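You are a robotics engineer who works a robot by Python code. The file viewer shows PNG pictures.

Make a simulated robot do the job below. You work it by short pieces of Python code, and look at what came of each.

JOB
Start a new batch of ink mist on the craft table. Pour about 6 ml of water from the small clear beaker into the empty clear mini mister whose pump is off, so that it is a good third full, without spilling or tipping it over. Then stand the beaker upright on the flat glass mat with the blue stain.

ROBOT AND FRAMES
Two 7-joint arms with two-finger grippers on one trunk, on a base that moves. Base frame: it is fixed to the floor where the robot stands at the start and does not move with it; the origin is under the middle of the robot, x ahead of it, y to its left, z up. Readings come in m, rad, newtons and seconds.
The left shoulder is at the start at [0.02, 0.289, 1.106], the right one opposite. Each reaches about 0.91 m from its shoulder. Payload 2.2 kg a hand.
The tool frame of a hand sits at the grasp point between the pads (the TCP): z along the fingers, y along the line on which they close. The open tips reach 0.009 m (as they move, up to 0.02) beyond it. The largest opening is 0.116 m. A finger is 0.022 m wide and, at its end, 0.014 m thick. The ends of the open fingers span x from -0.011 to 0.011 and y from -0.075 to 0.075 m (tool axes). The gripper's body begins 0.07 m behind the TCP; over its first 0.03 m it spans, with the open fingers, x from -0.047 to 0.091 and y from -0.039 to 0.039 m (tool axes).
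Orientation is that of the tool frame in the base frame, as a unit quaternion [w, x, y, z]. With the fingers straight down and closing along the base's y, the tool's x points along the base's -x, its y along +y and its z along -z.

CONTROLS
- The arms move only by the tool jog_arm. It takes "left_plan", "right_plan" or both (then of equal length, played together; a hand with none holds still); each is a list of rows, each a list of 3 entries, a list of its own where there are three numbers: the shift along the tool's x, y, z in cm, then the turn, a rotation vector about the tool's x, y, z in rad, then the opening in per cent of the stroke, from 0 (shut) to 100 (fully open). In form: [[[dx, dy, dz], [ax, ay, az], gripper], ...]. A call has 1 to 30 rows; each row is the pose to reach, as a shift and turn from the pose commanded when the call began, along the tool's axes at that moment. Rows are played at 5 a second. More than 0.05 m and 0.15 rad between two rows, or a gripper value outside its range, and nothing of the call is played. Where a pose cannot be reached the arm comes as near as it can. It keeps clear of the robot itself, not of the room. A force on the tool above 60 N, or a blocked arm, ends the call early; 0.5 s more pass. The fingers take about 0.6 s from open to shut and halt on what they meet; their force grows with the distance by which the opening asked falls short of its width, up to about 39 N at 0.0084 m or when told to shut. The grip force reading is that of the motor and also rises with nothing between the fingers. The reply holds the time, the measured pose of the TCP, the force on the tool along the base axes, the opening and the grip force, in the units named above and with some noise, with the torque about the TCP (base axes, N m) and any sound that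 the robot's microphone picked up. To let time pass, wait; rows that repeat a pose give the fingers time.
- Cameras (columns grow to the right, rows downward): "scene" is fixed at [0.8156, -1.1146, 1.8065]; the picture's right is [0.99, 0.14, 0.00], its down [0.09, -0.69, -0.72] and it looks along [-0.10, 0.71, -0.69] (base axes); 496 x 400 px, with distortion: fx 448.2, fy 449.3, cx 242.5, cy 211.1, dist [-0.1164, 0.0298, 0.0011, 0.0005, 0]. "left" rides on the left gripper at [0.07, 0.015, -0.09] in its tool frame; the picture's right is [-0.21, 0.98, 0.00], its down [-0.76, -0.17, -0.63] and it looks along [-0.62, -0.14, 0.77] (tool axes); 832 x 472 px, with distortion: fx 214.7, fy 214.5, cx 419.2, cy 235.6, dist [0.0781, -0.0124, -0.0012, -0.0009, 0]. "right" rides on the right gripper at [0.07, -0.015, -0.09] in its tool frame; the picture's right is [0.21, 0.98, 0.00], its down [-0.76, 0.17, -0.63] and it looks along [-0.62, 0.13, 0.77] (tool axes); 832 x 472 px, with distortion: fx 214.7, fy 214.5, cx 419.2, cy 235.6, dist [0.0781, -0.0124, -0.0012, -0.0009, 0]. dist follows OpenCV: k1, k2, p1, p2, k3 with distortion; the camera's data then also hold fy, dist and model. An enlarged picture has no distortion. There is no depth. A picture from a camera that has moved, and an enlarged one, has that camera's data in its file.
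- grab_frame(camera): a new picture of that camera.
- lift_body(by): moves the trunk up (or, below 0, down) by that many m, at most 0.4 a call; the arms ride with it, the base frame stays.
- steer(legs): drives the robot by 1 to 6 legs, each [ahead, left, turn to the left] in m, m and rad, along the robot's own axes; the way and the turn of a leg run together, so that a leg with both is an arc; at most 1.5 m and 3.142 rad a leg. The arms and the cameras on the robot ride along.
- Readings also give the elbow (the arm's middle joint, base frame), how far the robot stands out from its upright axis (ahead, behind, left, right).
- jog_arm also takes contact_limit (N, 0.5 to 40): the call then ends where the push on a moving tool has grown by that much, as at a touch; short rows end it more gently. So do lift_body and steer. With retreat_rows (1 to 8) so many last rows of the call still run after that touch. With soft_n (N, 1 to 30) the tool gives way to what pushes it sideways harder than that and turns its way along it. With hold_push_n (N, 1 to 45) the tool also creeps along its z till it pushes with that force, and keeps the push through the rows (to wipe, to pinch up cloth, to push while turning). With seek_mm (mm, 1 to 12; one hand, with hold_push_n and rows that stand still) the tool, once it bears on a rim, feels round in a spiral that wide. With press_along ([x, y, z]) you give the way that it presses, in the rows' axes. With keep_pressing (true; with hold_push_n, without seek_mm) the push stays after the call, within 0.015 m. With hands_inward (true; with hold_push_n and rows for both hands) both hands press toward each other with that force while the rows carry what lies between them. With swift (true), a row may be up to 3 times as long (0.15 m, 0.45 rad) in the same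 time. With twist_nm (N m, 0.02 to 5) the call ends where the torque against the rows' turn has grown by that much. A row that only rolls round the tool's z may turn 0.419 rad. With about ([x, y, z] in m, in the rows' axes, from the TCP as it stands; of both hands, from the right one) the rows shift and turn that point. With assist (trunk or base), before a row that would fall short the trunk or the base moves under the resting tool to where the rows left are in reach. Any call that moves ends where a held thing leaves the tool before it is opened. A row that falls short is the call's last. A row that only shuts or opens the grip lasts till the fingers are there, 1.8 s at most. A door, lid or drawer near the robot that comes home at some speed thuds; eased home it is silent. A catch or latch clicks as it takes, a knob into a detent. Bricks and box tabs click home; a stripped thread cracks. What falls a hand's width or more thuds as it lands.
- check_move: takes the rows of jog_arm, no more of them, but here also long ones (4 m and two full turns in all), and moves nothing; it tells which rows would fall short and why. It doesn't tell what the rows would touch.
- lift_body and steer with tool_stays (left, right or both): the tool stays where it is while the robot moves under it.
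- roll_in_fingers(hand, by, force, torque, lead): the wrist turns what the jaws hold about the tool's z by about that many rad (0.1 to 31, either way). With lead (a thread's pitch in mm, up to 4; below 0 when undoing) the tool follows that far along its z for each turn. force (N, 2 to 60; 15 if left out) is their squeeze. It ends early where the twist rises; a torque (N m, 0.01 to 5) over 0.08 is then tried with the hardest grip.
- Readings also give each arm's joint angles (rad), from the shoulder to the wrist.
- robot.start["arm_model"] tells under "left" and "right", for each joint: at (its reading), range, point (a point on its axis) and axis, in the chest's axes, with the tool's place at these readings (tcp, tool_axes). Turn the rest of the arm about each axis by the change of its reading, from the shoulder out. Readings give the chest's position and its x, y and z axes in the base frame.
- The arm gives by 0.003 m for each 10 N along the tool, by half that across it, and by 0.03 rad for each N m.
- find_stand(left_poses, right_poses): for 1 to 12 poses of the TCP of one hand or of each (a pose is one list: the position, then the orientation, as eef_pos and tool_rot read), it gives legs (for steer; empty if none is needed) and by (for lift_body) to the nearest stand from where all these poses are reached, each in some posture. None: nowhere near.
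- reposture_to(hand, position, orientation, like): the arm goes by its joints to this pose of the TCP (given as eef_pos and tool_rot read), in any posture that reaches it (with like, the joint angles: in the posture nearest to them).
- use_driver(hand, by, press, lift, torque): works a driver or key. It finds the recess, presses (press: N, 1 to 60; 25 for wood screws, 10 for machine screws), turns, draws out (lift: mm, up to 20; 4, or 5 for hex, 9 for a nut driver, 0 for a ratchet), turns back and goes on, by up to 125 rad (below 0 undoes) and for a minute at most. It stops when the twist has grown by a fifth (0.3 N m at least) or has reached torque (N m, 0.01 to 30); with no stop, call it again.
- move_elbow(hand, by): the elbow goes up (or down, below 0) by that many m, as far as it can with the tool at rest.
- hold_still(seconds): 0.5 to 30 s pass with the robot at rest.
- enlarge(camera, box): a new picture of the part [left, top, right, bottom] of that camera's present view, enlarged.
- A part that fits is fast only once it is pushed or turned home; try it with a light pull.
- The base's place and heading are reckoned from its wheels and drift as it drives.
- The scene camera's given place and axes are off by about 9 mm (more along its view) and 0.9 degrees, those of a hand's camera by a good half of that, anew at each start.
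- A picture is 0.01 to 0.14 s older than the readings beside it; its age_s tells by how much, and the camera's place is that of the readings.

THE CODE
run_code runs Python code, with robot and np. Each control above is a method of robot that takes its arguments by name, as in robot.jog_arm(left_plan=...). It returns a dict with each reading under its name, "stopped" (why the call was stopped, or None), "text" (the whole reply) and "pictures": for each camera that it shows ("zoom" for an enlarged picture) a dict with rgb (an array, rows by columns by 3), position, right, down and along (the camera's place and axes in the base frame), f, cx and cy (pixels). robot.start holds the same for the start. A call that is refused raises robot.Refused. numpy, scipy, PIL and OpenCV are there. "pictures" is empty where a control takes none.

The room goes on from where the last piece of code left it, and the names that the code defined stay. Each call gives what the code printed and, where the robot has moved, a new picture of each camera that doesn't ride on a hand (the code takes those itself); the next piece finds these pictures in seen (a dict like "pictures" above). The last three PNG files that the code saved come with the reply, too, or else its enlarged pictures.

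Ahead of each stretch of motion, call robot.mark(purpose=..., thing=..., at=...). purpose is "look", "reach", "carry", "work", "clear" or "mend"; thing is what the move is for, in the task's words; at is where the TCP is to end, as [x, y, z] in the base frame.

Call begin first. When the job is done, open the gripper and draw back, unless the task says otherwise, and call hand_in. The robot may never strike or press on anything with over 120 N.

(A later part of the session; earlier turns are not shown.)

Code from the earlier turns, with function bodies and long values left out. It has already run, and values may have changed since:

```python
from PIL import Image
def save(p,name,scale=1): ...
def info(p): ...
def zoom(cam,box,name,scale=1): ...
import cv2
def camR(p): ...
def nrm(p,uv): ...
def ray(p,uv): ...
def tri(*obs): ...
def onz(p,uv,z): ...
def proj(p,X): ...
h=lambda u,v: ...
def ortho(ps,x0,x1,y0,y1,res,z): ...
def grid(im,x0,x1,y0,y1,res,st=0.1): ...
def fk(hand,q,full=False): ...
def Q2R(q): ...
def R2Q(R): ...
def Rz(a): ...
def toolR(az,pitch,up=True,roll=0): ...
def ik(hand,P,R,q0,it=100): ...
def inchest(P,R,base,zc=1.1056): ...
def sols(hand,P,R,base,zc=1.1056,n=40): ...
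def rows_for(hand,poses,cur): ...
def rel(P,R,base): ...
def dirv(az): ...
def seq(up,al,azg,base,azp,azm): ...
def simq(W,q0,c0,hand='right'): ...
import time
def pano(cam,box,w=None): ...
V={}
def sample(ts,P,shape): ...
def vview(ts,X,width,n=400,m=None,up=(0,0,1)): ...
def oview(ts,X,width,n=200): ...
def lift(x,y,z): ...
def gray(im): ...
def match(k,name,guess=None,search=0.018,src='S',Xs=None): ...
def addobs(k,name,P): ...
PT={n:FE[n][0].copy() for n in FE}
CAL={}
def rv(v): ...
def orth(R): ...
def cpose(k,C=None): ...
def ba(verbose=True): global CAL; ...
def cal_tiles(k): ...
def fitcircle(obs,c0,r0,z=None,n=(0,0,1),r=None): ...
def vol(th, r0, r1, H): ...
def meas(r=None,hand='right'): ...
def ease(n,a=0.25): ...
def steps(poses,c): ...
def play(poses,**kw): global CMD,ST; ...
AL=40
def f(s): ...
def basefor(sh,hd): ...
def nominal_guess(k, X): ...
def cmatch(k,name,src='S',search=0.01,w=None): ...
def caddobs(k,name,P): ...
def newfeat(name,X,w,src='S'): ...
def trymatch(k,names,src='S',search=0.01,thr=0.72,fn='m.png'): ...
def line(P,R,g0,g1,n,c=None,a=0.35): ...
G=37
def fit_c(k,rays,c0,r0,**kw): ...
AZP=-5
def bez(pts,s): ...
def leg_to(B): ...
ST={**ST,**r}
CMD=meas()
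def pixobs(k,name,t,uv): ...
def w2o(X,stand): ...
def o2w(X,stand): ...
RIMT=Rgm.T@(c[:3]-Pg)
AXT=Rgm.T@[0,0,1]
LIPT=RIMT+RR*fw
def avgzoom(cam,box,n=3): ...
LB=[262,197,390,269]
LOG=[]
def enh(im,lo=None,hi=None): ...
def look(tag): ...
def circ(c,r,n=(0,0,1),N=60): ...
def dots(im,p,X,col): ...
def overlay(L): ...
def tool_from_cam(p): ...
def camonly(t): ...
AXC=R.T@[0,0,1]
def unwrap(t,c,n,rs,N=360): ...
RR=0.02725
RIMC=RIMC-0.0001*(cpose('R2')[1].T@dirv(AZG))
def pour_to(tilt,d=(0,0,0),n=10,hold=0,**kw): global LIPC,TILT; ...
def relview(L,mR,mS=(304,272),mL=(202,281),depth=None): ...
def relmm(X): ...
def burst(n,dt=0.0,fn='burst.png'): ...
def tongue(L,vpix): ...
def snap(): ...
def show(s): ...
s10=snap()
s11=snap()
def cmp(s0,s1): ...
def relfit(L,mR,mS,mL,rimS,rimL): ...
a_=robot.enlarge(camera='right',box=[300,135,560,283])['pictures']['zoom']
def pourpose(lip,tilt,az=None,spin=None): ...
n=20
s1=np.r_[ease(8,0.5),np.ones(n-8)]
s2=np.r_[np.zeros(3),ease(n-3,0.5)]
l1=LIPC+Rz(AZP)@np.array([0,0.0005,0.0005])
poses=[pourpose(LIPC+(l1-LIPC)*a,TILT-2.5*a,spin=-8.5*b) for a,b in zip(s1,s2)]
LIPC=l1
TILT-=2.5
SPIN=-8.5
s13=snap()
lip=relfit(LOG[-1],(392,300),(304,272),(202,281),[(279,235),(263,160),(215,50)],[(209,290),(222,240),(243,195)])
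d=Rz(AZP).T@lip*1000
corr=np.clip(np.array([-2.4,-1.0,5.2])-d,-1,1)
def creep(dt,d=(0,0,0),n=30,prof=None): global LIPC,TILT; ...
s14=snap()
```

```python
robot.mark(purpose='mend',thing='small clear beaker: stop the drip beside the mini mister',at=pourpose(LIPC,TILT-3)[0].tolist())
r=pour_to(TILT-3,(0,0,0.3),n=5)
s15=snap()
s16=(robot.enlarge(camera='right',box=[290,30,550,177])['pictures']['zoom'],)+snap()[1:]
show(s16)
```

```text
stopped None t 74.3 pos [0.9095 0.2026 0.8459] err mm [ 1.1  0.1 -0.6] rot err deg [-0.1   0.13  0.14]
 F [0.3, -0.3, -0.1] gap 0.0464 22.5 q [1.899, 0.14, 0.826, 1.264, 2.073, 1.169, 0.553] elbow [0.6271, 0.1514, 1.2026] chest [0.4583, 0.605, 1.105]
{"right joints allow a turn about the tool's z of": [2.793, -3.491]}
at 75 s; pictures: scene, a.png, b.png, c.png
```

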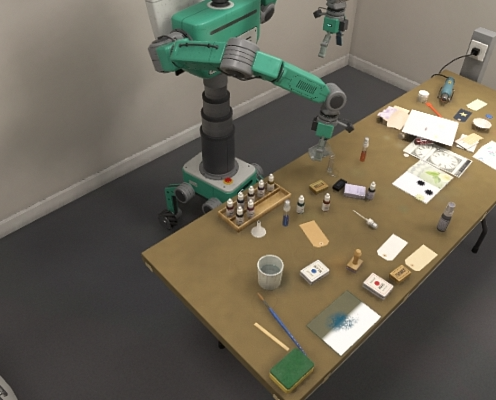

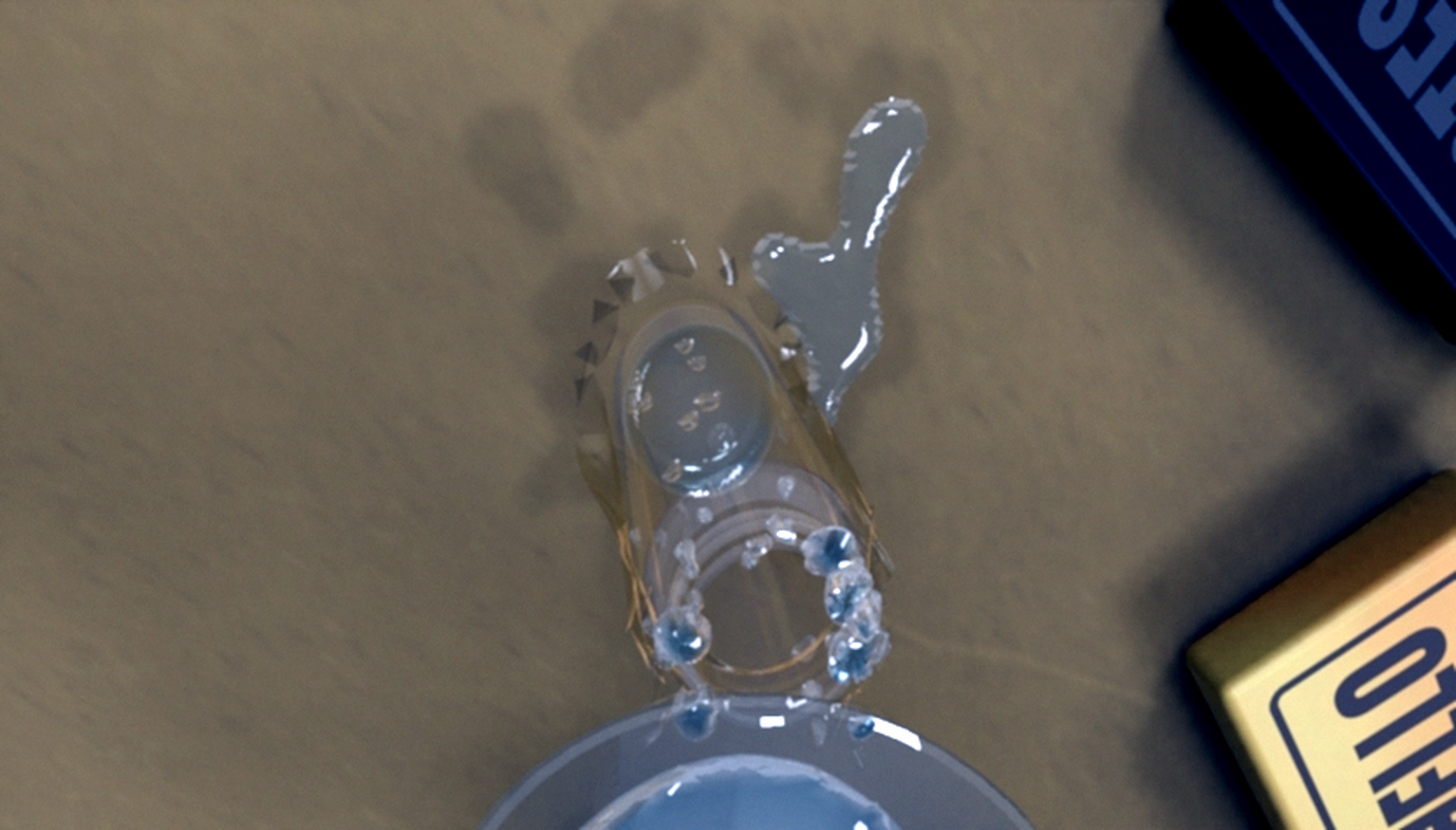

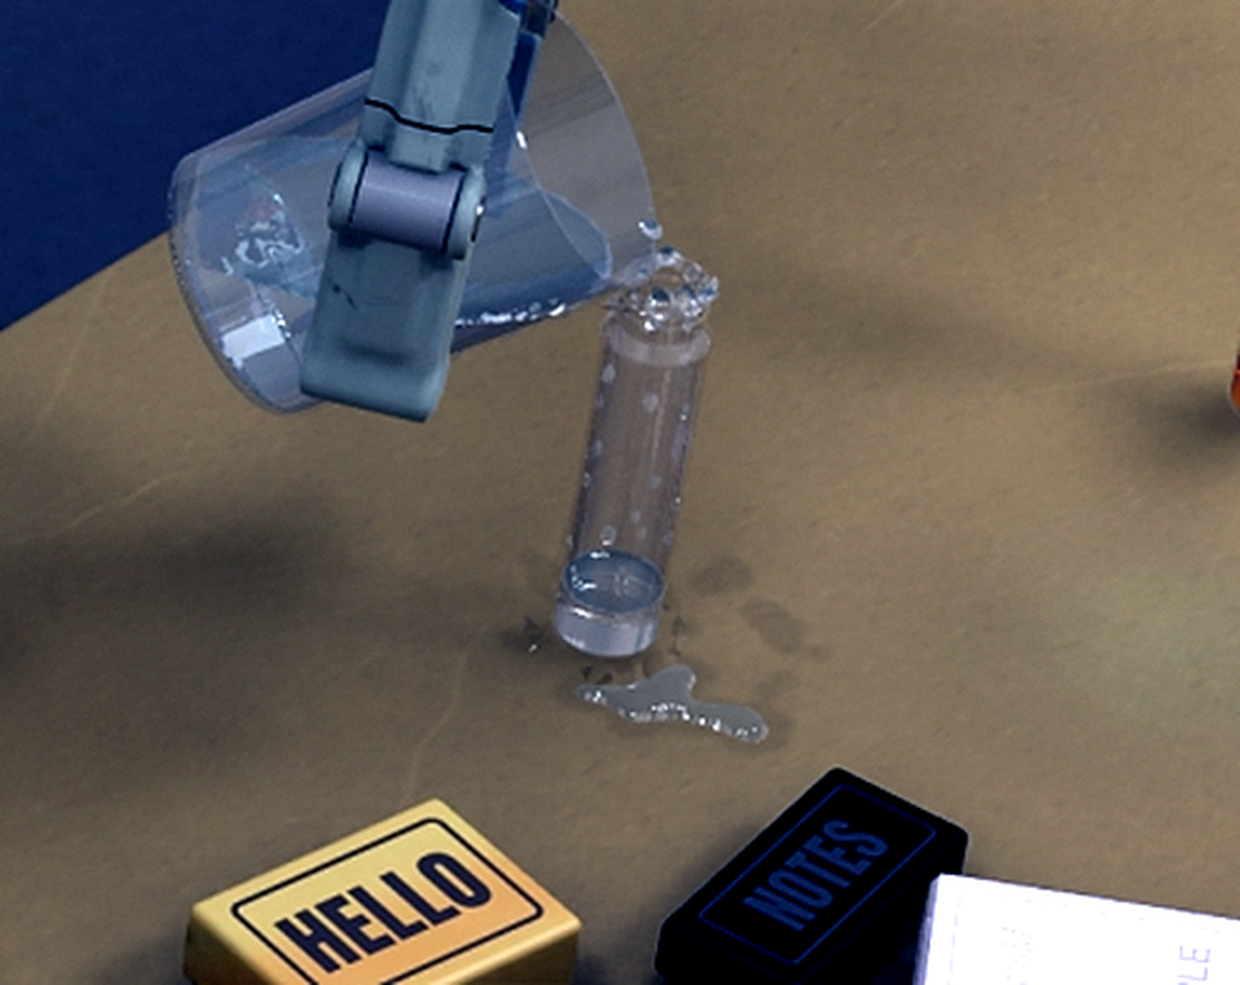

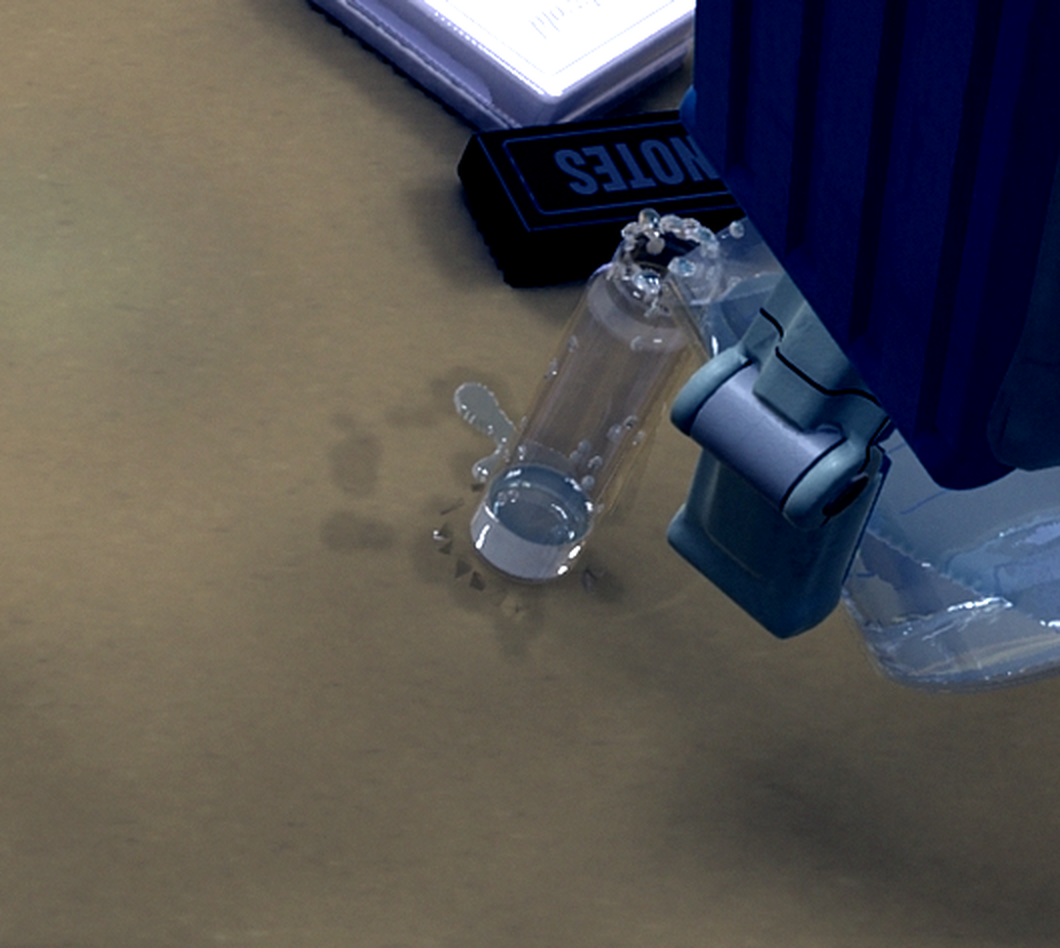

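```python
o,R=cpose('R12');p=dict(a_,position=o,right=R[:,0],down=R[:,1],along=R[:,2])
c=o+R@RIMC;ax=R@AXC;dn=np.array([0,0,-1.])+ax*ax[2];dn/=np.linalg.norm(dn);zl=(c+0.026*dn)[2]
def outline(c,ax,zw,dr=0):
    X=circ(c,0.026+dr,ax,160);X0=circ(c-(0.0656+dr)*ax,0.0238+dr,ax,160);s=(zw-X[:,2])/(X0[:,2]-X[:,2]);W=(X+(X0-X)*s[:,None])[(s>=0)&(s<=1)]
    dn=np.array([0,0,-1.])+ax*ax[2];dn/=np.linalg.norm(dn);b=c-(0.0656+dr)*ax;q=b+dn*(zw-b[2])/dn[2];l=np.cross(ax,dn)
    return np.r_[W,q+np.outer(np.linspace(-0.015,0.015,20),l)]
im=np.ascontiguousarray(np.array(Image.fromarray(enh(a_['rgb'])).resize((1664,948),Image.LANCZOS)));p2=dict(p,f=p['f']*2,cx=p['cx']*2+.5,cy=p['cy']*2+.5)
for dz,col in ((0.001,(255,0,0)),(-0.0015,(255,255,0))): dots(im,p2,outline(c,ax,zl+dz),col)
Image.fromarray(im[100:,350:1300]).save('a.png')
b=robot.enlarge(camera='scene',box=[300,136,340,168])['pictures']['zoom'];Image.fromarray(b['rgb'].astype(np.uint8)).resize((1240,985),Image.LANCZOS).save('b.png')
b=robot.enlarge(camera='right',box=[300,135,560,283])['pictures']['zoom'];Image.fromarray(b['rgb'].astype(np.uint8)).resize((1456,830),Image.LANCZOS).save('c.png')
```

```text
at 75 s; pictures: a.png, b.png, c.png
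```

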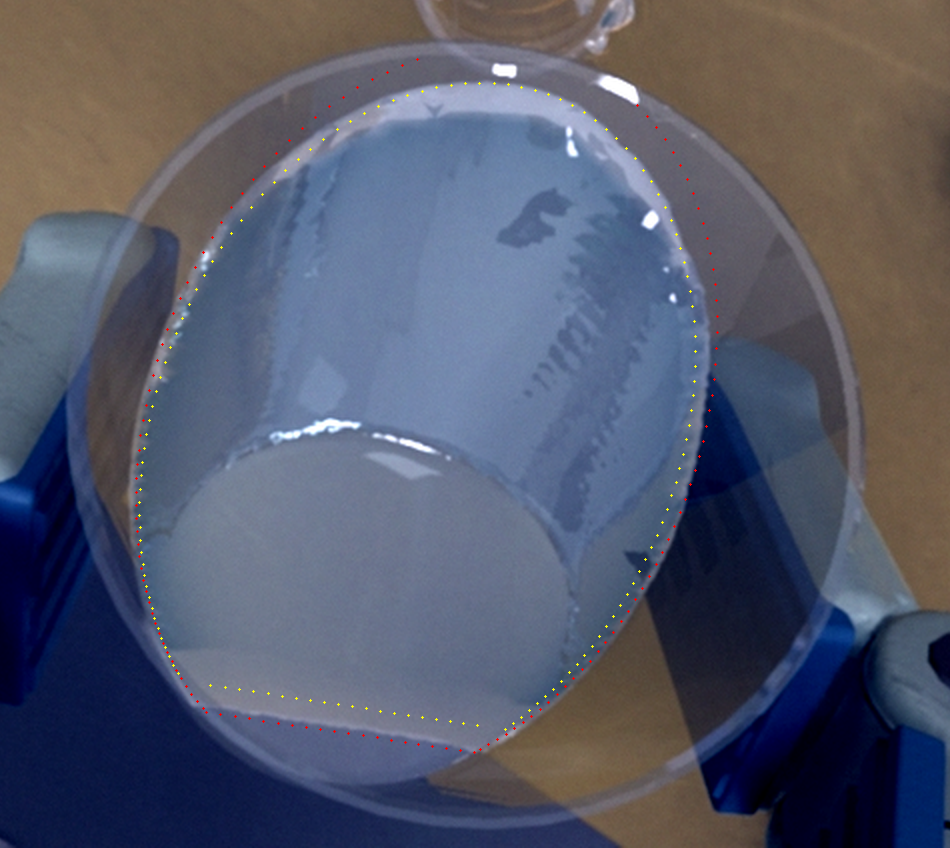

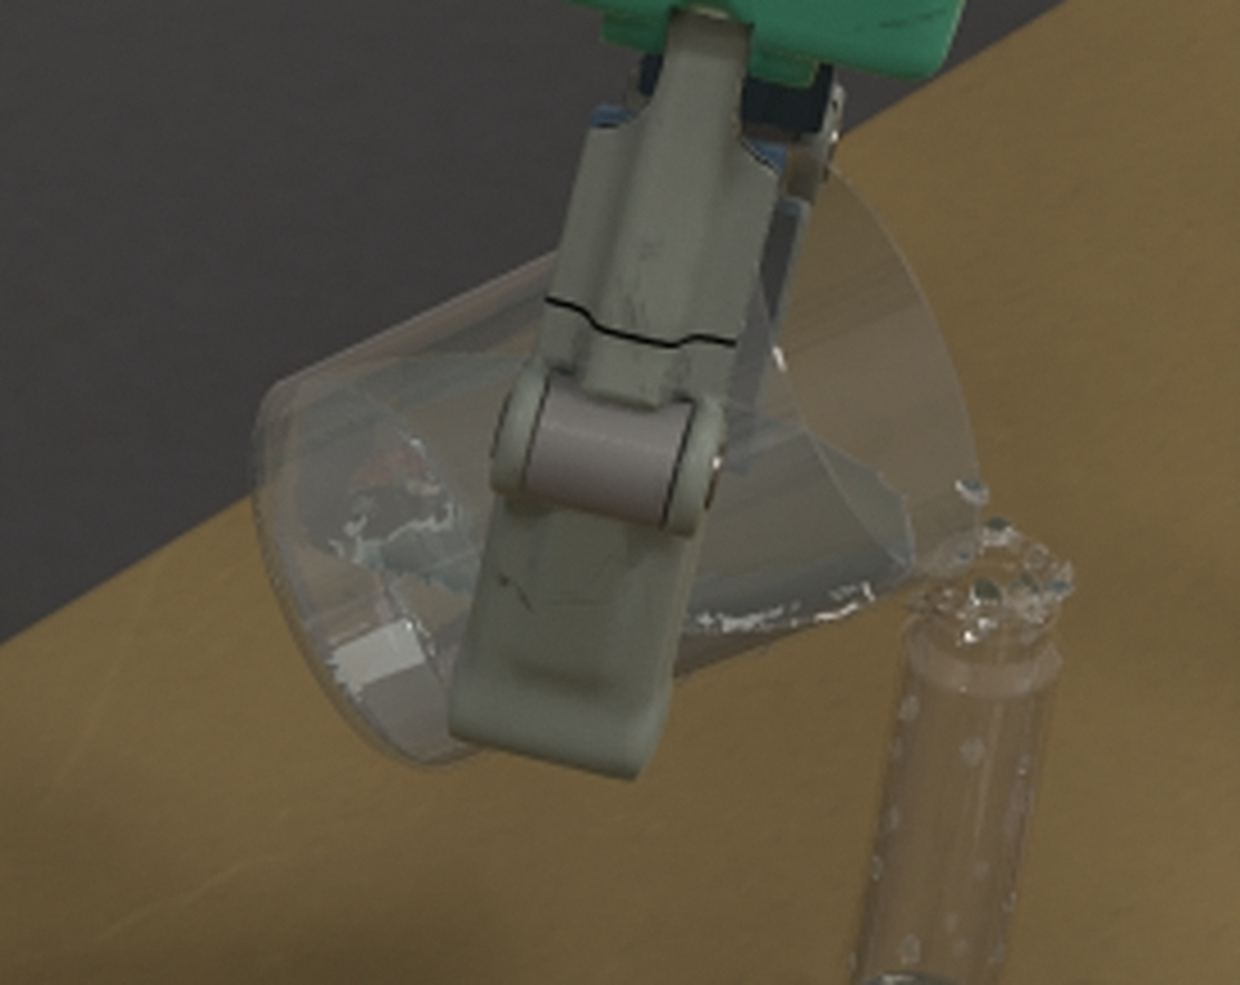

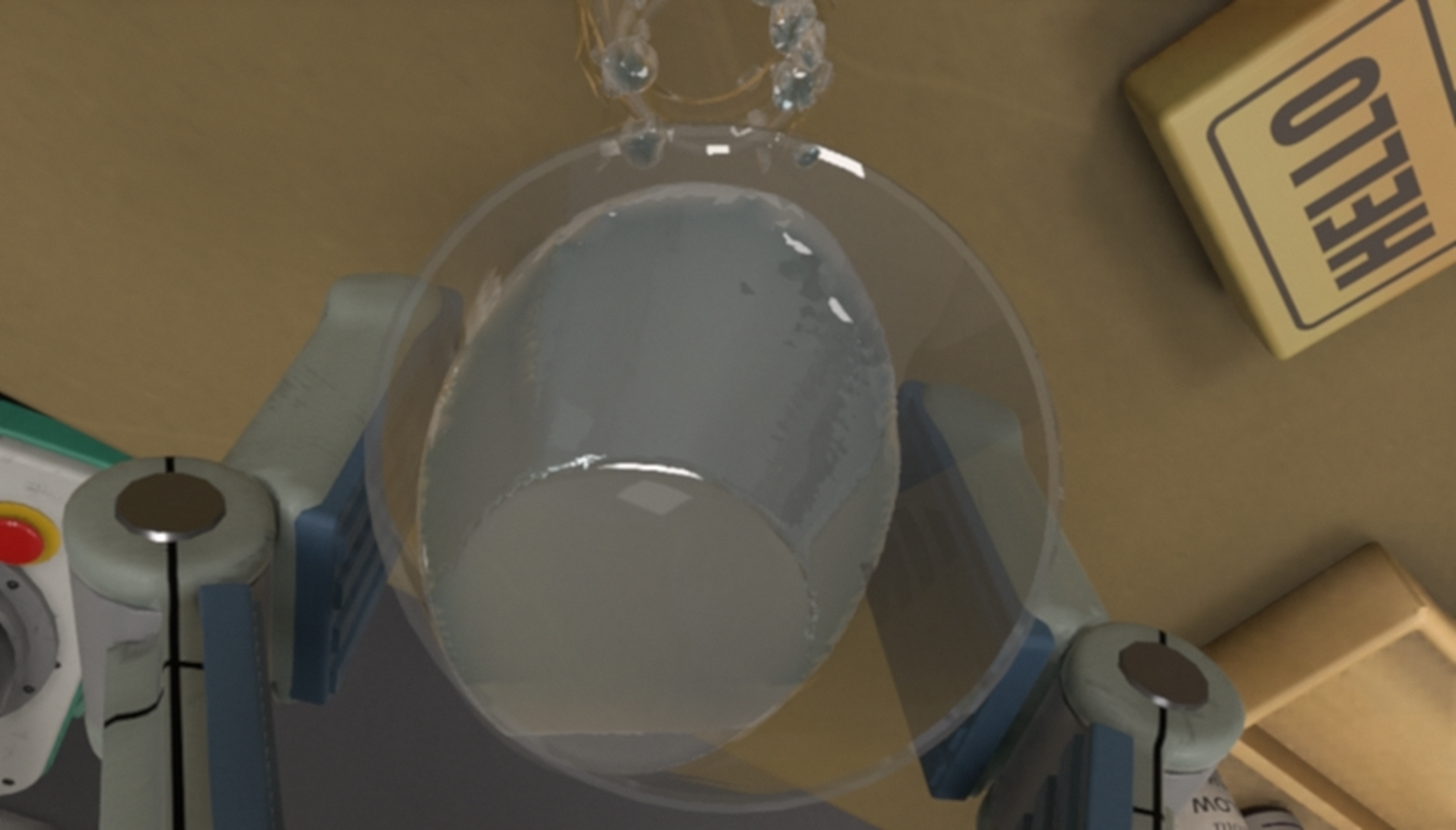

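```python
SB2=[300,141,360,189]
oS,RS=cpose('S')
def calS(b): return dict(b,position=oS,right=RS[:,0],down=RS[:,1],along=RS[:,2])
ZT=CAL['zt']
MB=onz(LOG[0]['vs'][0],(301.5,766),ZT+0.0012);print(MB,PT['mouth'])
zz=np.arange(0,0.05,0.00025);far=np.arctan2(*(MB-oS)[1::-1]);ph=far+np.radians(np.linspace(-60,60,25))
Pm=np.array([[MB[0]+0.0087*np.cos(p_),MB[1]+0.0087*np.sin(p_),ZT+z] for z in zz for p_ in ph])
UVm=proj(calS(s16[1]),Pm).reshape(len(zz),len(ph),2).astype(np.float32)
def prof(b,uv=None):
    uv=UVm if uv is None else uv
    im=cv2.remap(np.asarray(b['rgb'],np.float32),uv[...,0],uv[...,1],cv2.INTER_LINEAR)
    return np.percentile(im[...,2]/im[...,0],35,axis=1),im
def level(b,uv=None):
    p,_=prof(b,uv);k=np.argmax(np.cumsum(np.clip(p-THR,-0.04,0.04)));return zz[k]*1000
ml=lambda h:(h-1.2)*0.224
THR=0.79
ims=[]
for s in (s10,s11,s13,s14,s15,s16):
    p,im=prof(s[1]);print(np.round(p[:100:4],2),level(s[1]),round(ml(level(s[1])),2));ims.append(cv2.resize(im[::-1].astype(np.uint8),(150,600)))
Image.fromarray(enh(np.hstack(ims))).save('a.png')
v=[vview([calS(avgzoom('scene',SB2,4))],MB+[0,0,0.008],0.035,700),vview([dict(avgzoom('left',LB,4),**{k:cal_tiles('L13')[0][k] for k in ['position','right','down','along']})],MB+[0,0,0.008],0.035,700)]
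im=np.ascontiguousarray(enh(v[0]['rgb']));dots(im,v[0],circ([MB[0],MB[1],ZT+level(s16[1])/1000],0.0087),(255,0,0));dots(im,v[0],circ([MB[0],MB[1],ZT],0.0087),(0,255,0))
Image.fromarray(np.hstack([im,enh(v[1]['rgb'])])).save('b.png')
t0=time.time();level(s16[1]);print(time.time()-t0)
```

```text
[0.9556 0.1992 0.7594] [0.9557 0.1994 0.8368]
[0.74 0.75 0.74 0.73 0.73 0.75 0.69 0.63 0.62 0.62 0.62 0.62 0.62 0.62 0.62 0.62 0.62 0.62 0.62 0.62 0.62 0.62 0.62 0.62 0.62] 0.0 -0.27
[0.75 0.75 0.76 0.75 0.74 0.75 0.74 0.65 0.63 0.62 0.62 0.62 0.62 0.62 0.62 0.62 0.62 0.62 0.62 0.62 0.63 0.62 0.62 0.62 0.62] 0.0 -0.27
[0.74 0.74 0.75 0.75 0.74 0.73 0.75 0.68 0.63 0.62 0.62 0.62 0.62 0.62 0.62 0.61 0.61 0.62 0.62 0.62 0.62 0.62 0.61 0.61 0.61] 0.0 -0.27
[0.76 0.75 0.75 0.75 0.74 0.72 0.74 0.77 0.77 0.75 0.73 0.68 0.62 0.62 0.62 0.62 0.62 0.62 0.62 0.62 0.62 0.62 0.63 0.62 0.61] 0.0 -0.27
[0.77 0.75 0.76 0.77 0.77 0.76 0.76 0.79 0.79 0.8  0.8  0.79 0.71 0.65 0.62 0.61 0.61 0.62 0.61 0.62 0.62 0.62 0.62 0.62 0.62] 0.0 -0.27
[0.77 0.76 0.76 0.77 0.77 0.76 0.76 0.79 0.79 0.79 0.8  0.78 0.71 0.65 0.62 0.61 0.62 0.62 0.62 0.62 0.62 0.62 0.62 0.62 0.62] 0.0 -0.27
0.0011444091796875
at 75 s; pictures: a.png, b.png
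```

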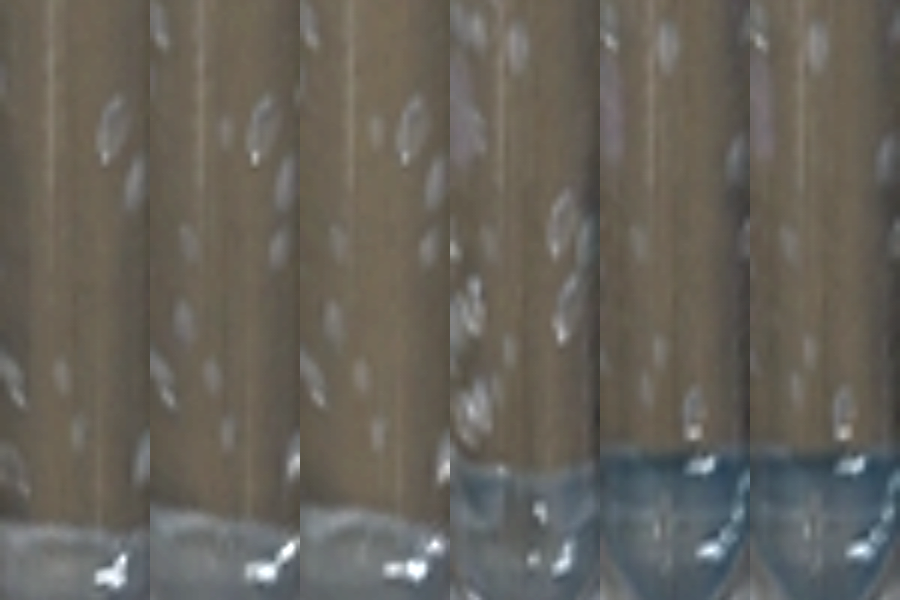

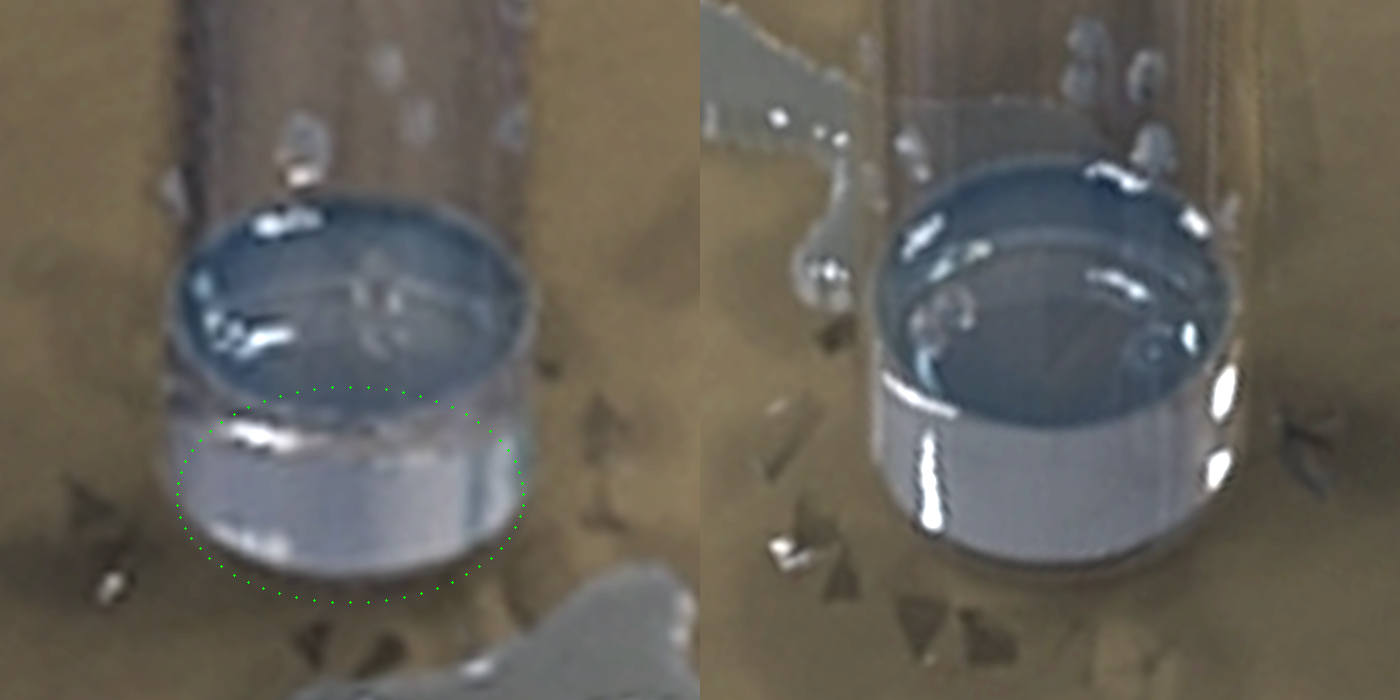

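```python
THR=0.685
ml=lambda h:(h-3.2)*0.24
print([(level(s[1]),round(ml(level(s[1])),2)) for s in (s10,s11,s13,s14,s15,s16)])
vs,vr=look('17')
```

```text
[(np.float64(6.0), np.float64(0.67)), (np.float64(6.500000000000001), np.float64(0.79)), (np.float64(6.75), np.float64(0.85)), (np.float64(10.75), np.float64(1.81)), (np.float64(12.25), np.float64(2.17)), (np.float64(12.25), np.float64(2.17))]
tilt 53.54 az -4.5 lip rel mouth mm [-4.7 -0.4  3.5]
at 75 s; pictures: side.png, top.png
```

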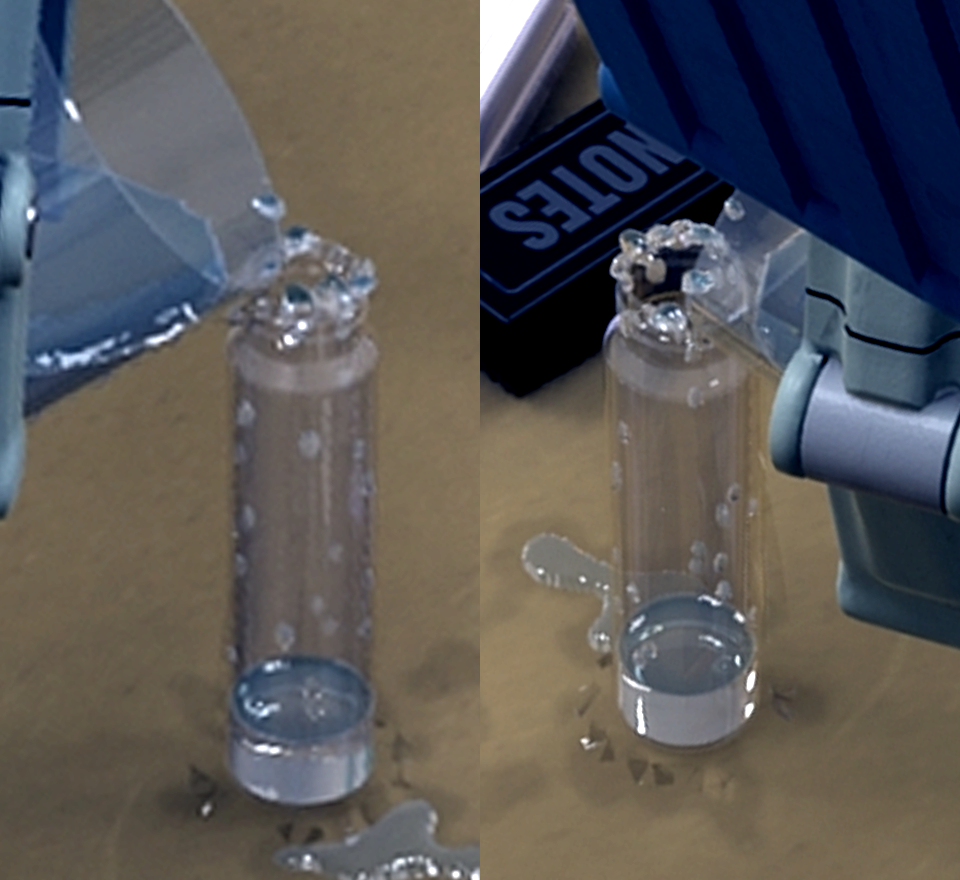

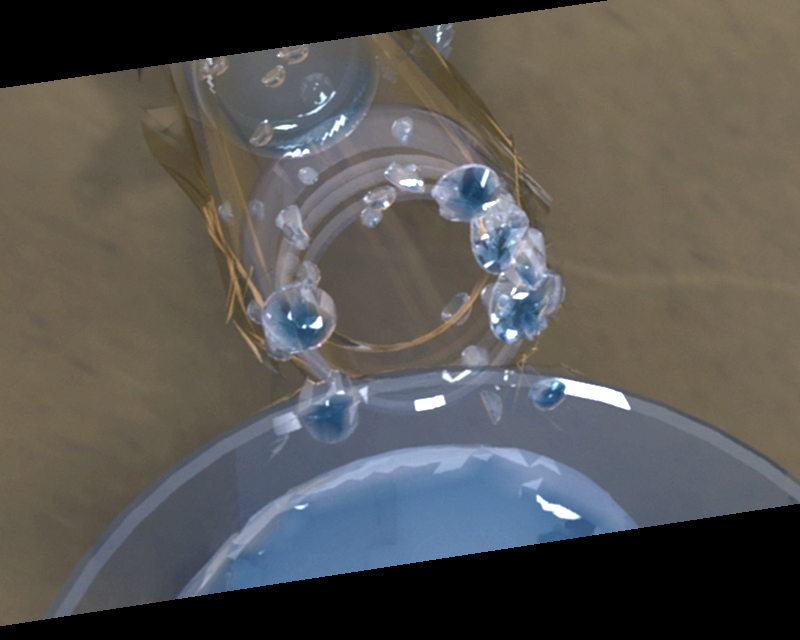

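```python
lip=relfit(LOG[-1],(408,303),(304,272),(202,281),[(277,235),(262,160),(215,50)],[(211,295),(224,243),(245,197)])
RB=[335,88,495,178]
def pulse(tilts,d,npic,stop_ml,back=(-1.5,-4,-6,-7)):
    global LIPC,TILT
    l1=LIPC+Rz(AZP)@np.array(d)/1000;n=len(tilts)
    fwd=[pourpose(LIPC+(l1-LIPC)*min(1,(i+1)/(n*0.55)),t) for i,t in enumerate(tilts)]
    bk=[pourpose(l1,tilts[-1]+b) for b in back];pics=[];lv=[]
    try:
        play(fwd);LIPC=l1;TILT=tilts[-1]
        for i in range(npic):
            if i%2==0:
                b=robot.enlarge(camera='scene',box=SB2)['pictures']['zoom'];pics.append(('s',b));lv.append(ml(level(b)))
                lead=0 if len(lv)<2 else 1.5*max(0,lv[-1]-lv[-2])
                if lv[-1]+lead>=stop_ml or (len(lv)==1 and lv[0]>=stop_ml-1.5): break
            else: pics.append(('r',robot.enlarge(camera='right',box=RB)['pictures']['zoom']))
    finally:
        play(bk);TILT=tilts[-1]+back[-1]
    print('levels',np.round(lv,2))
    return pics
def showpics(pics):
    S=[enh(vview([calS(b)],PT['mouth']+[0,0,-0.035],0.075,420,600)['rgb']) for k,b in pics if k=='s']
    Rr=[enh(b['rgb'])[:,200:620] for k,b in pics if k=='r']
    while len(Rr)<len(S): Rr.append(np.zeros((474,420,3),np.uint8))
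    Image.fromarray(np.vstack([np.hstack(Rr),np.hstack(S)])).save('burst.png')
def wide(): return (robot.enlarge(camera='right',box=[290,30,550,177])['pictures']['zoom'],robot.enlarge(camera='scene',box=SB2)['pictures']['zoom'],robot.enlarge(camera='left',box=[266,189,394,261])['pictures']['zoom'])
def cmpw(s0,s1):
    Image.fromarray(np.hstack([enh(s[1]['rgb'])[60:340,160:380] for s in (s0,s1)])).resize((1540,980),Image.LANCZOS).save('b.png')
    Image.fromarray(np.hstack([enh(s[0]['rgb'])[:,190:640] for s in (s0,s1)])).resize((1575,830),Image.LANCZOS).save('a.png')
print(TILT)
robot.mark(purpose='work',thing='pour water from the small clear beaker into the mini mister',at=pourpose(LIPC,60)[0].tolist())
pics1=pulse([53.2,53.7,54.3,54.9,55.6,56.8,58.4,59.5,59.9],(-0.2,0.8,1.7),6,5.8)
s18=wide();print('now',level(s18[1]),ml(level(s18[1])))
showpics(pics1);cmpw(s16,s18)
```

```text
depth diff 2.0 res mm [-0.91 -0.48  0.45 -0.63  0.22  0.74] lip rel [-2.42 -0.67  5.26] tilt 53.62
53.199999999999996
stopped None t 77.2 pos [0.9094 0.2025 0.8535] err mm [ 0.2 -0.7  0.5] rot err deg [-0.11 -0.02  0.09]
 F [0.0, 0.3, -0.4] gap 0.0464 23.1 q [1.861, 0.091, 0.843, 1.129, 2.138, 1.323, 0.468] elbow [0.6376, 0.1653, 1.189] chest [0.4584, 0.6052, 1.105]
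stopped None t 78.4 pos [0.9091 0.2037 0.8468] err mm [ 0.8  0.4 -1.2] rot err deg [-0.11  0.07 -0.07]
 F [-0.8, 0.1, -0.7] gap 0.0464 22.8 q [1.913, 0.136, 0.81, 1.279, 2.082, 1.15, 0.559] elbow [0.6279, 0.1521, 1.2041] chest [0.4589, 0.6061, 1.1039]
levels [4.69]
now 25.25 5.292
at 79 s; pictures: scene, burst.png, b.png, a.png
```

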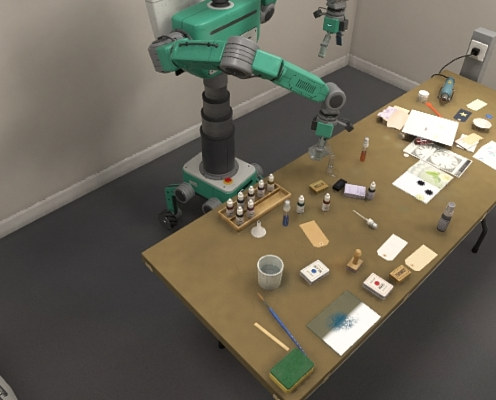

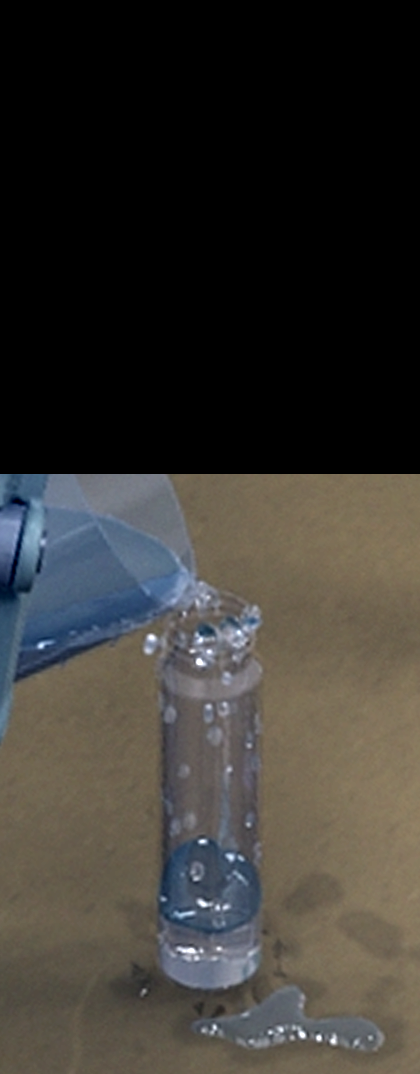

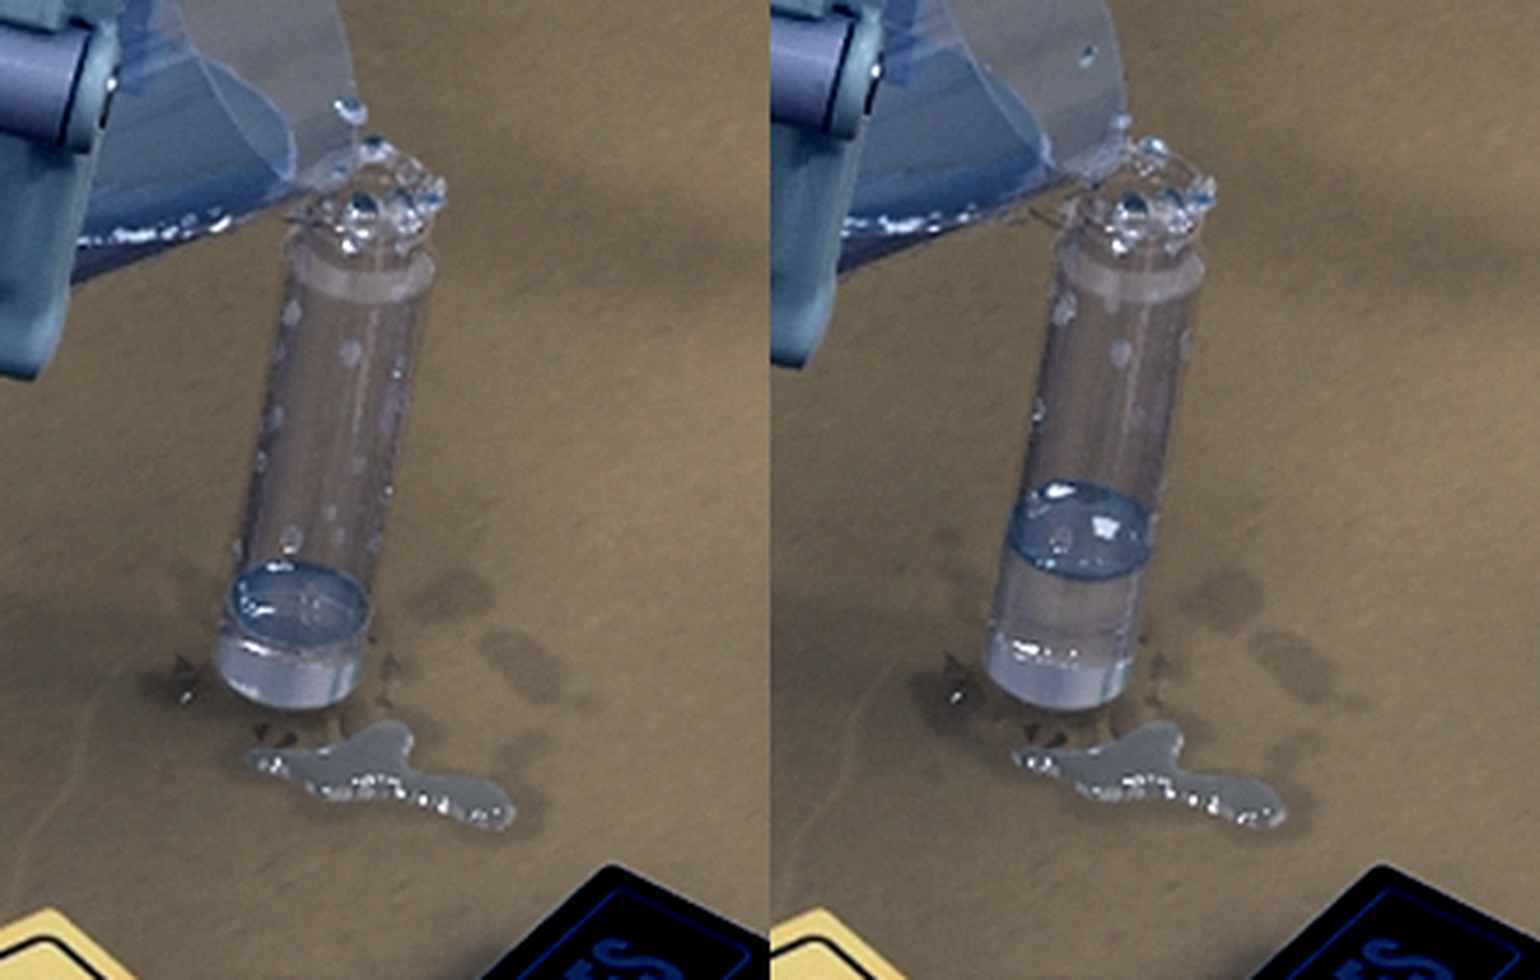

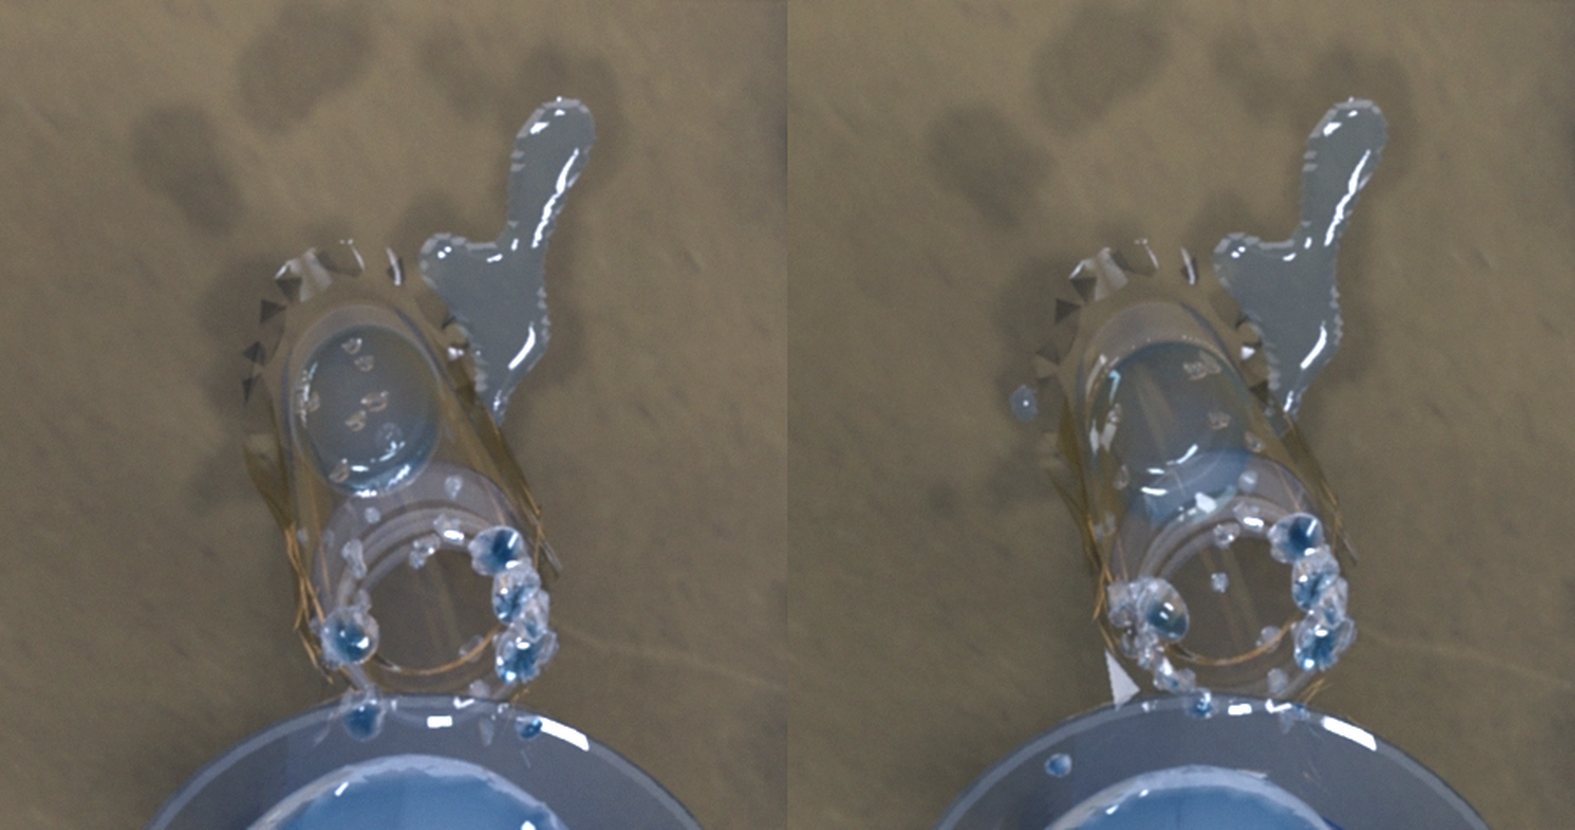

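```python
r=robot.hold_still(seconds=1.5);ST={**ST,**r}
def gauge(tag):
    b=avgzoom('scene',SB2,4);l=avgzoom('left',LB,4)
    v=[vview([calS(b)],MB+[0,0,0.038],0.036,468,1040),vview([dict(l,**{k:cal_tiles('L13')[0][k] for k in ['position','right','down','along']})],MB+[0,0,0.038],0.036,468,1040)]
    Image.fromarray(np.hstack([enh(x['rgb']) for x in v])).save('g.png');print('gauge',level(b),ml(level(b)));return v
g1=gauge('19')
b=robot.enlarge(camera='right',box=[300,135,560,283])['pictures']['zoom'];V['R19']=dict(cam='right',stand=1,t=[b])
def headpic(k,dzs):
    b=V[k]['t'][0];o,R=cpose(k);p=dict(b,position=o,right=R[:,0],down=R[:,1],along=R[:,2])
    c=o+R@RIMC;ax=R@AXC;dn=np.array([0,0,-1.])+ax*ax[2];dn/=np.linalg.norm(dn);zl=(c+0.026*dn)[2];t=np.degrees(np.arccos(ax[2]))
    im=np.ascontiguousarray(np.array(Image.fromarray(enh(b['rgb'])).resize((1664,948),Image.LANCZOS)));p2=dict(p,f=p['f']*2,cx=p['cx']*2+.5,cy=p['cy']*2+.5)
    for dz,col in zip(dzs,((255,0,0),(255,255,0))):
        dots(im,p2,outline(c,ax,zl+dz),col);s=-dz/(np.cos(np.radians(t))-0.033*np.sin(np.radians(t)));print(t,dz,vol(t,0.0238,0.026-0.033*s,0.0656-s))
    Image.fromarray(im[100:,350:1300]).save('a.png')
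headpic('R19',(-0.002,-0.004))
```

```text
gauge 24.5 5.112
53.42859113610505 -0.002 51.84605206149231
53.42859113610505 -0.004 45.72772472878448
at 81 s; pictures: scene, g.png, a.png
```

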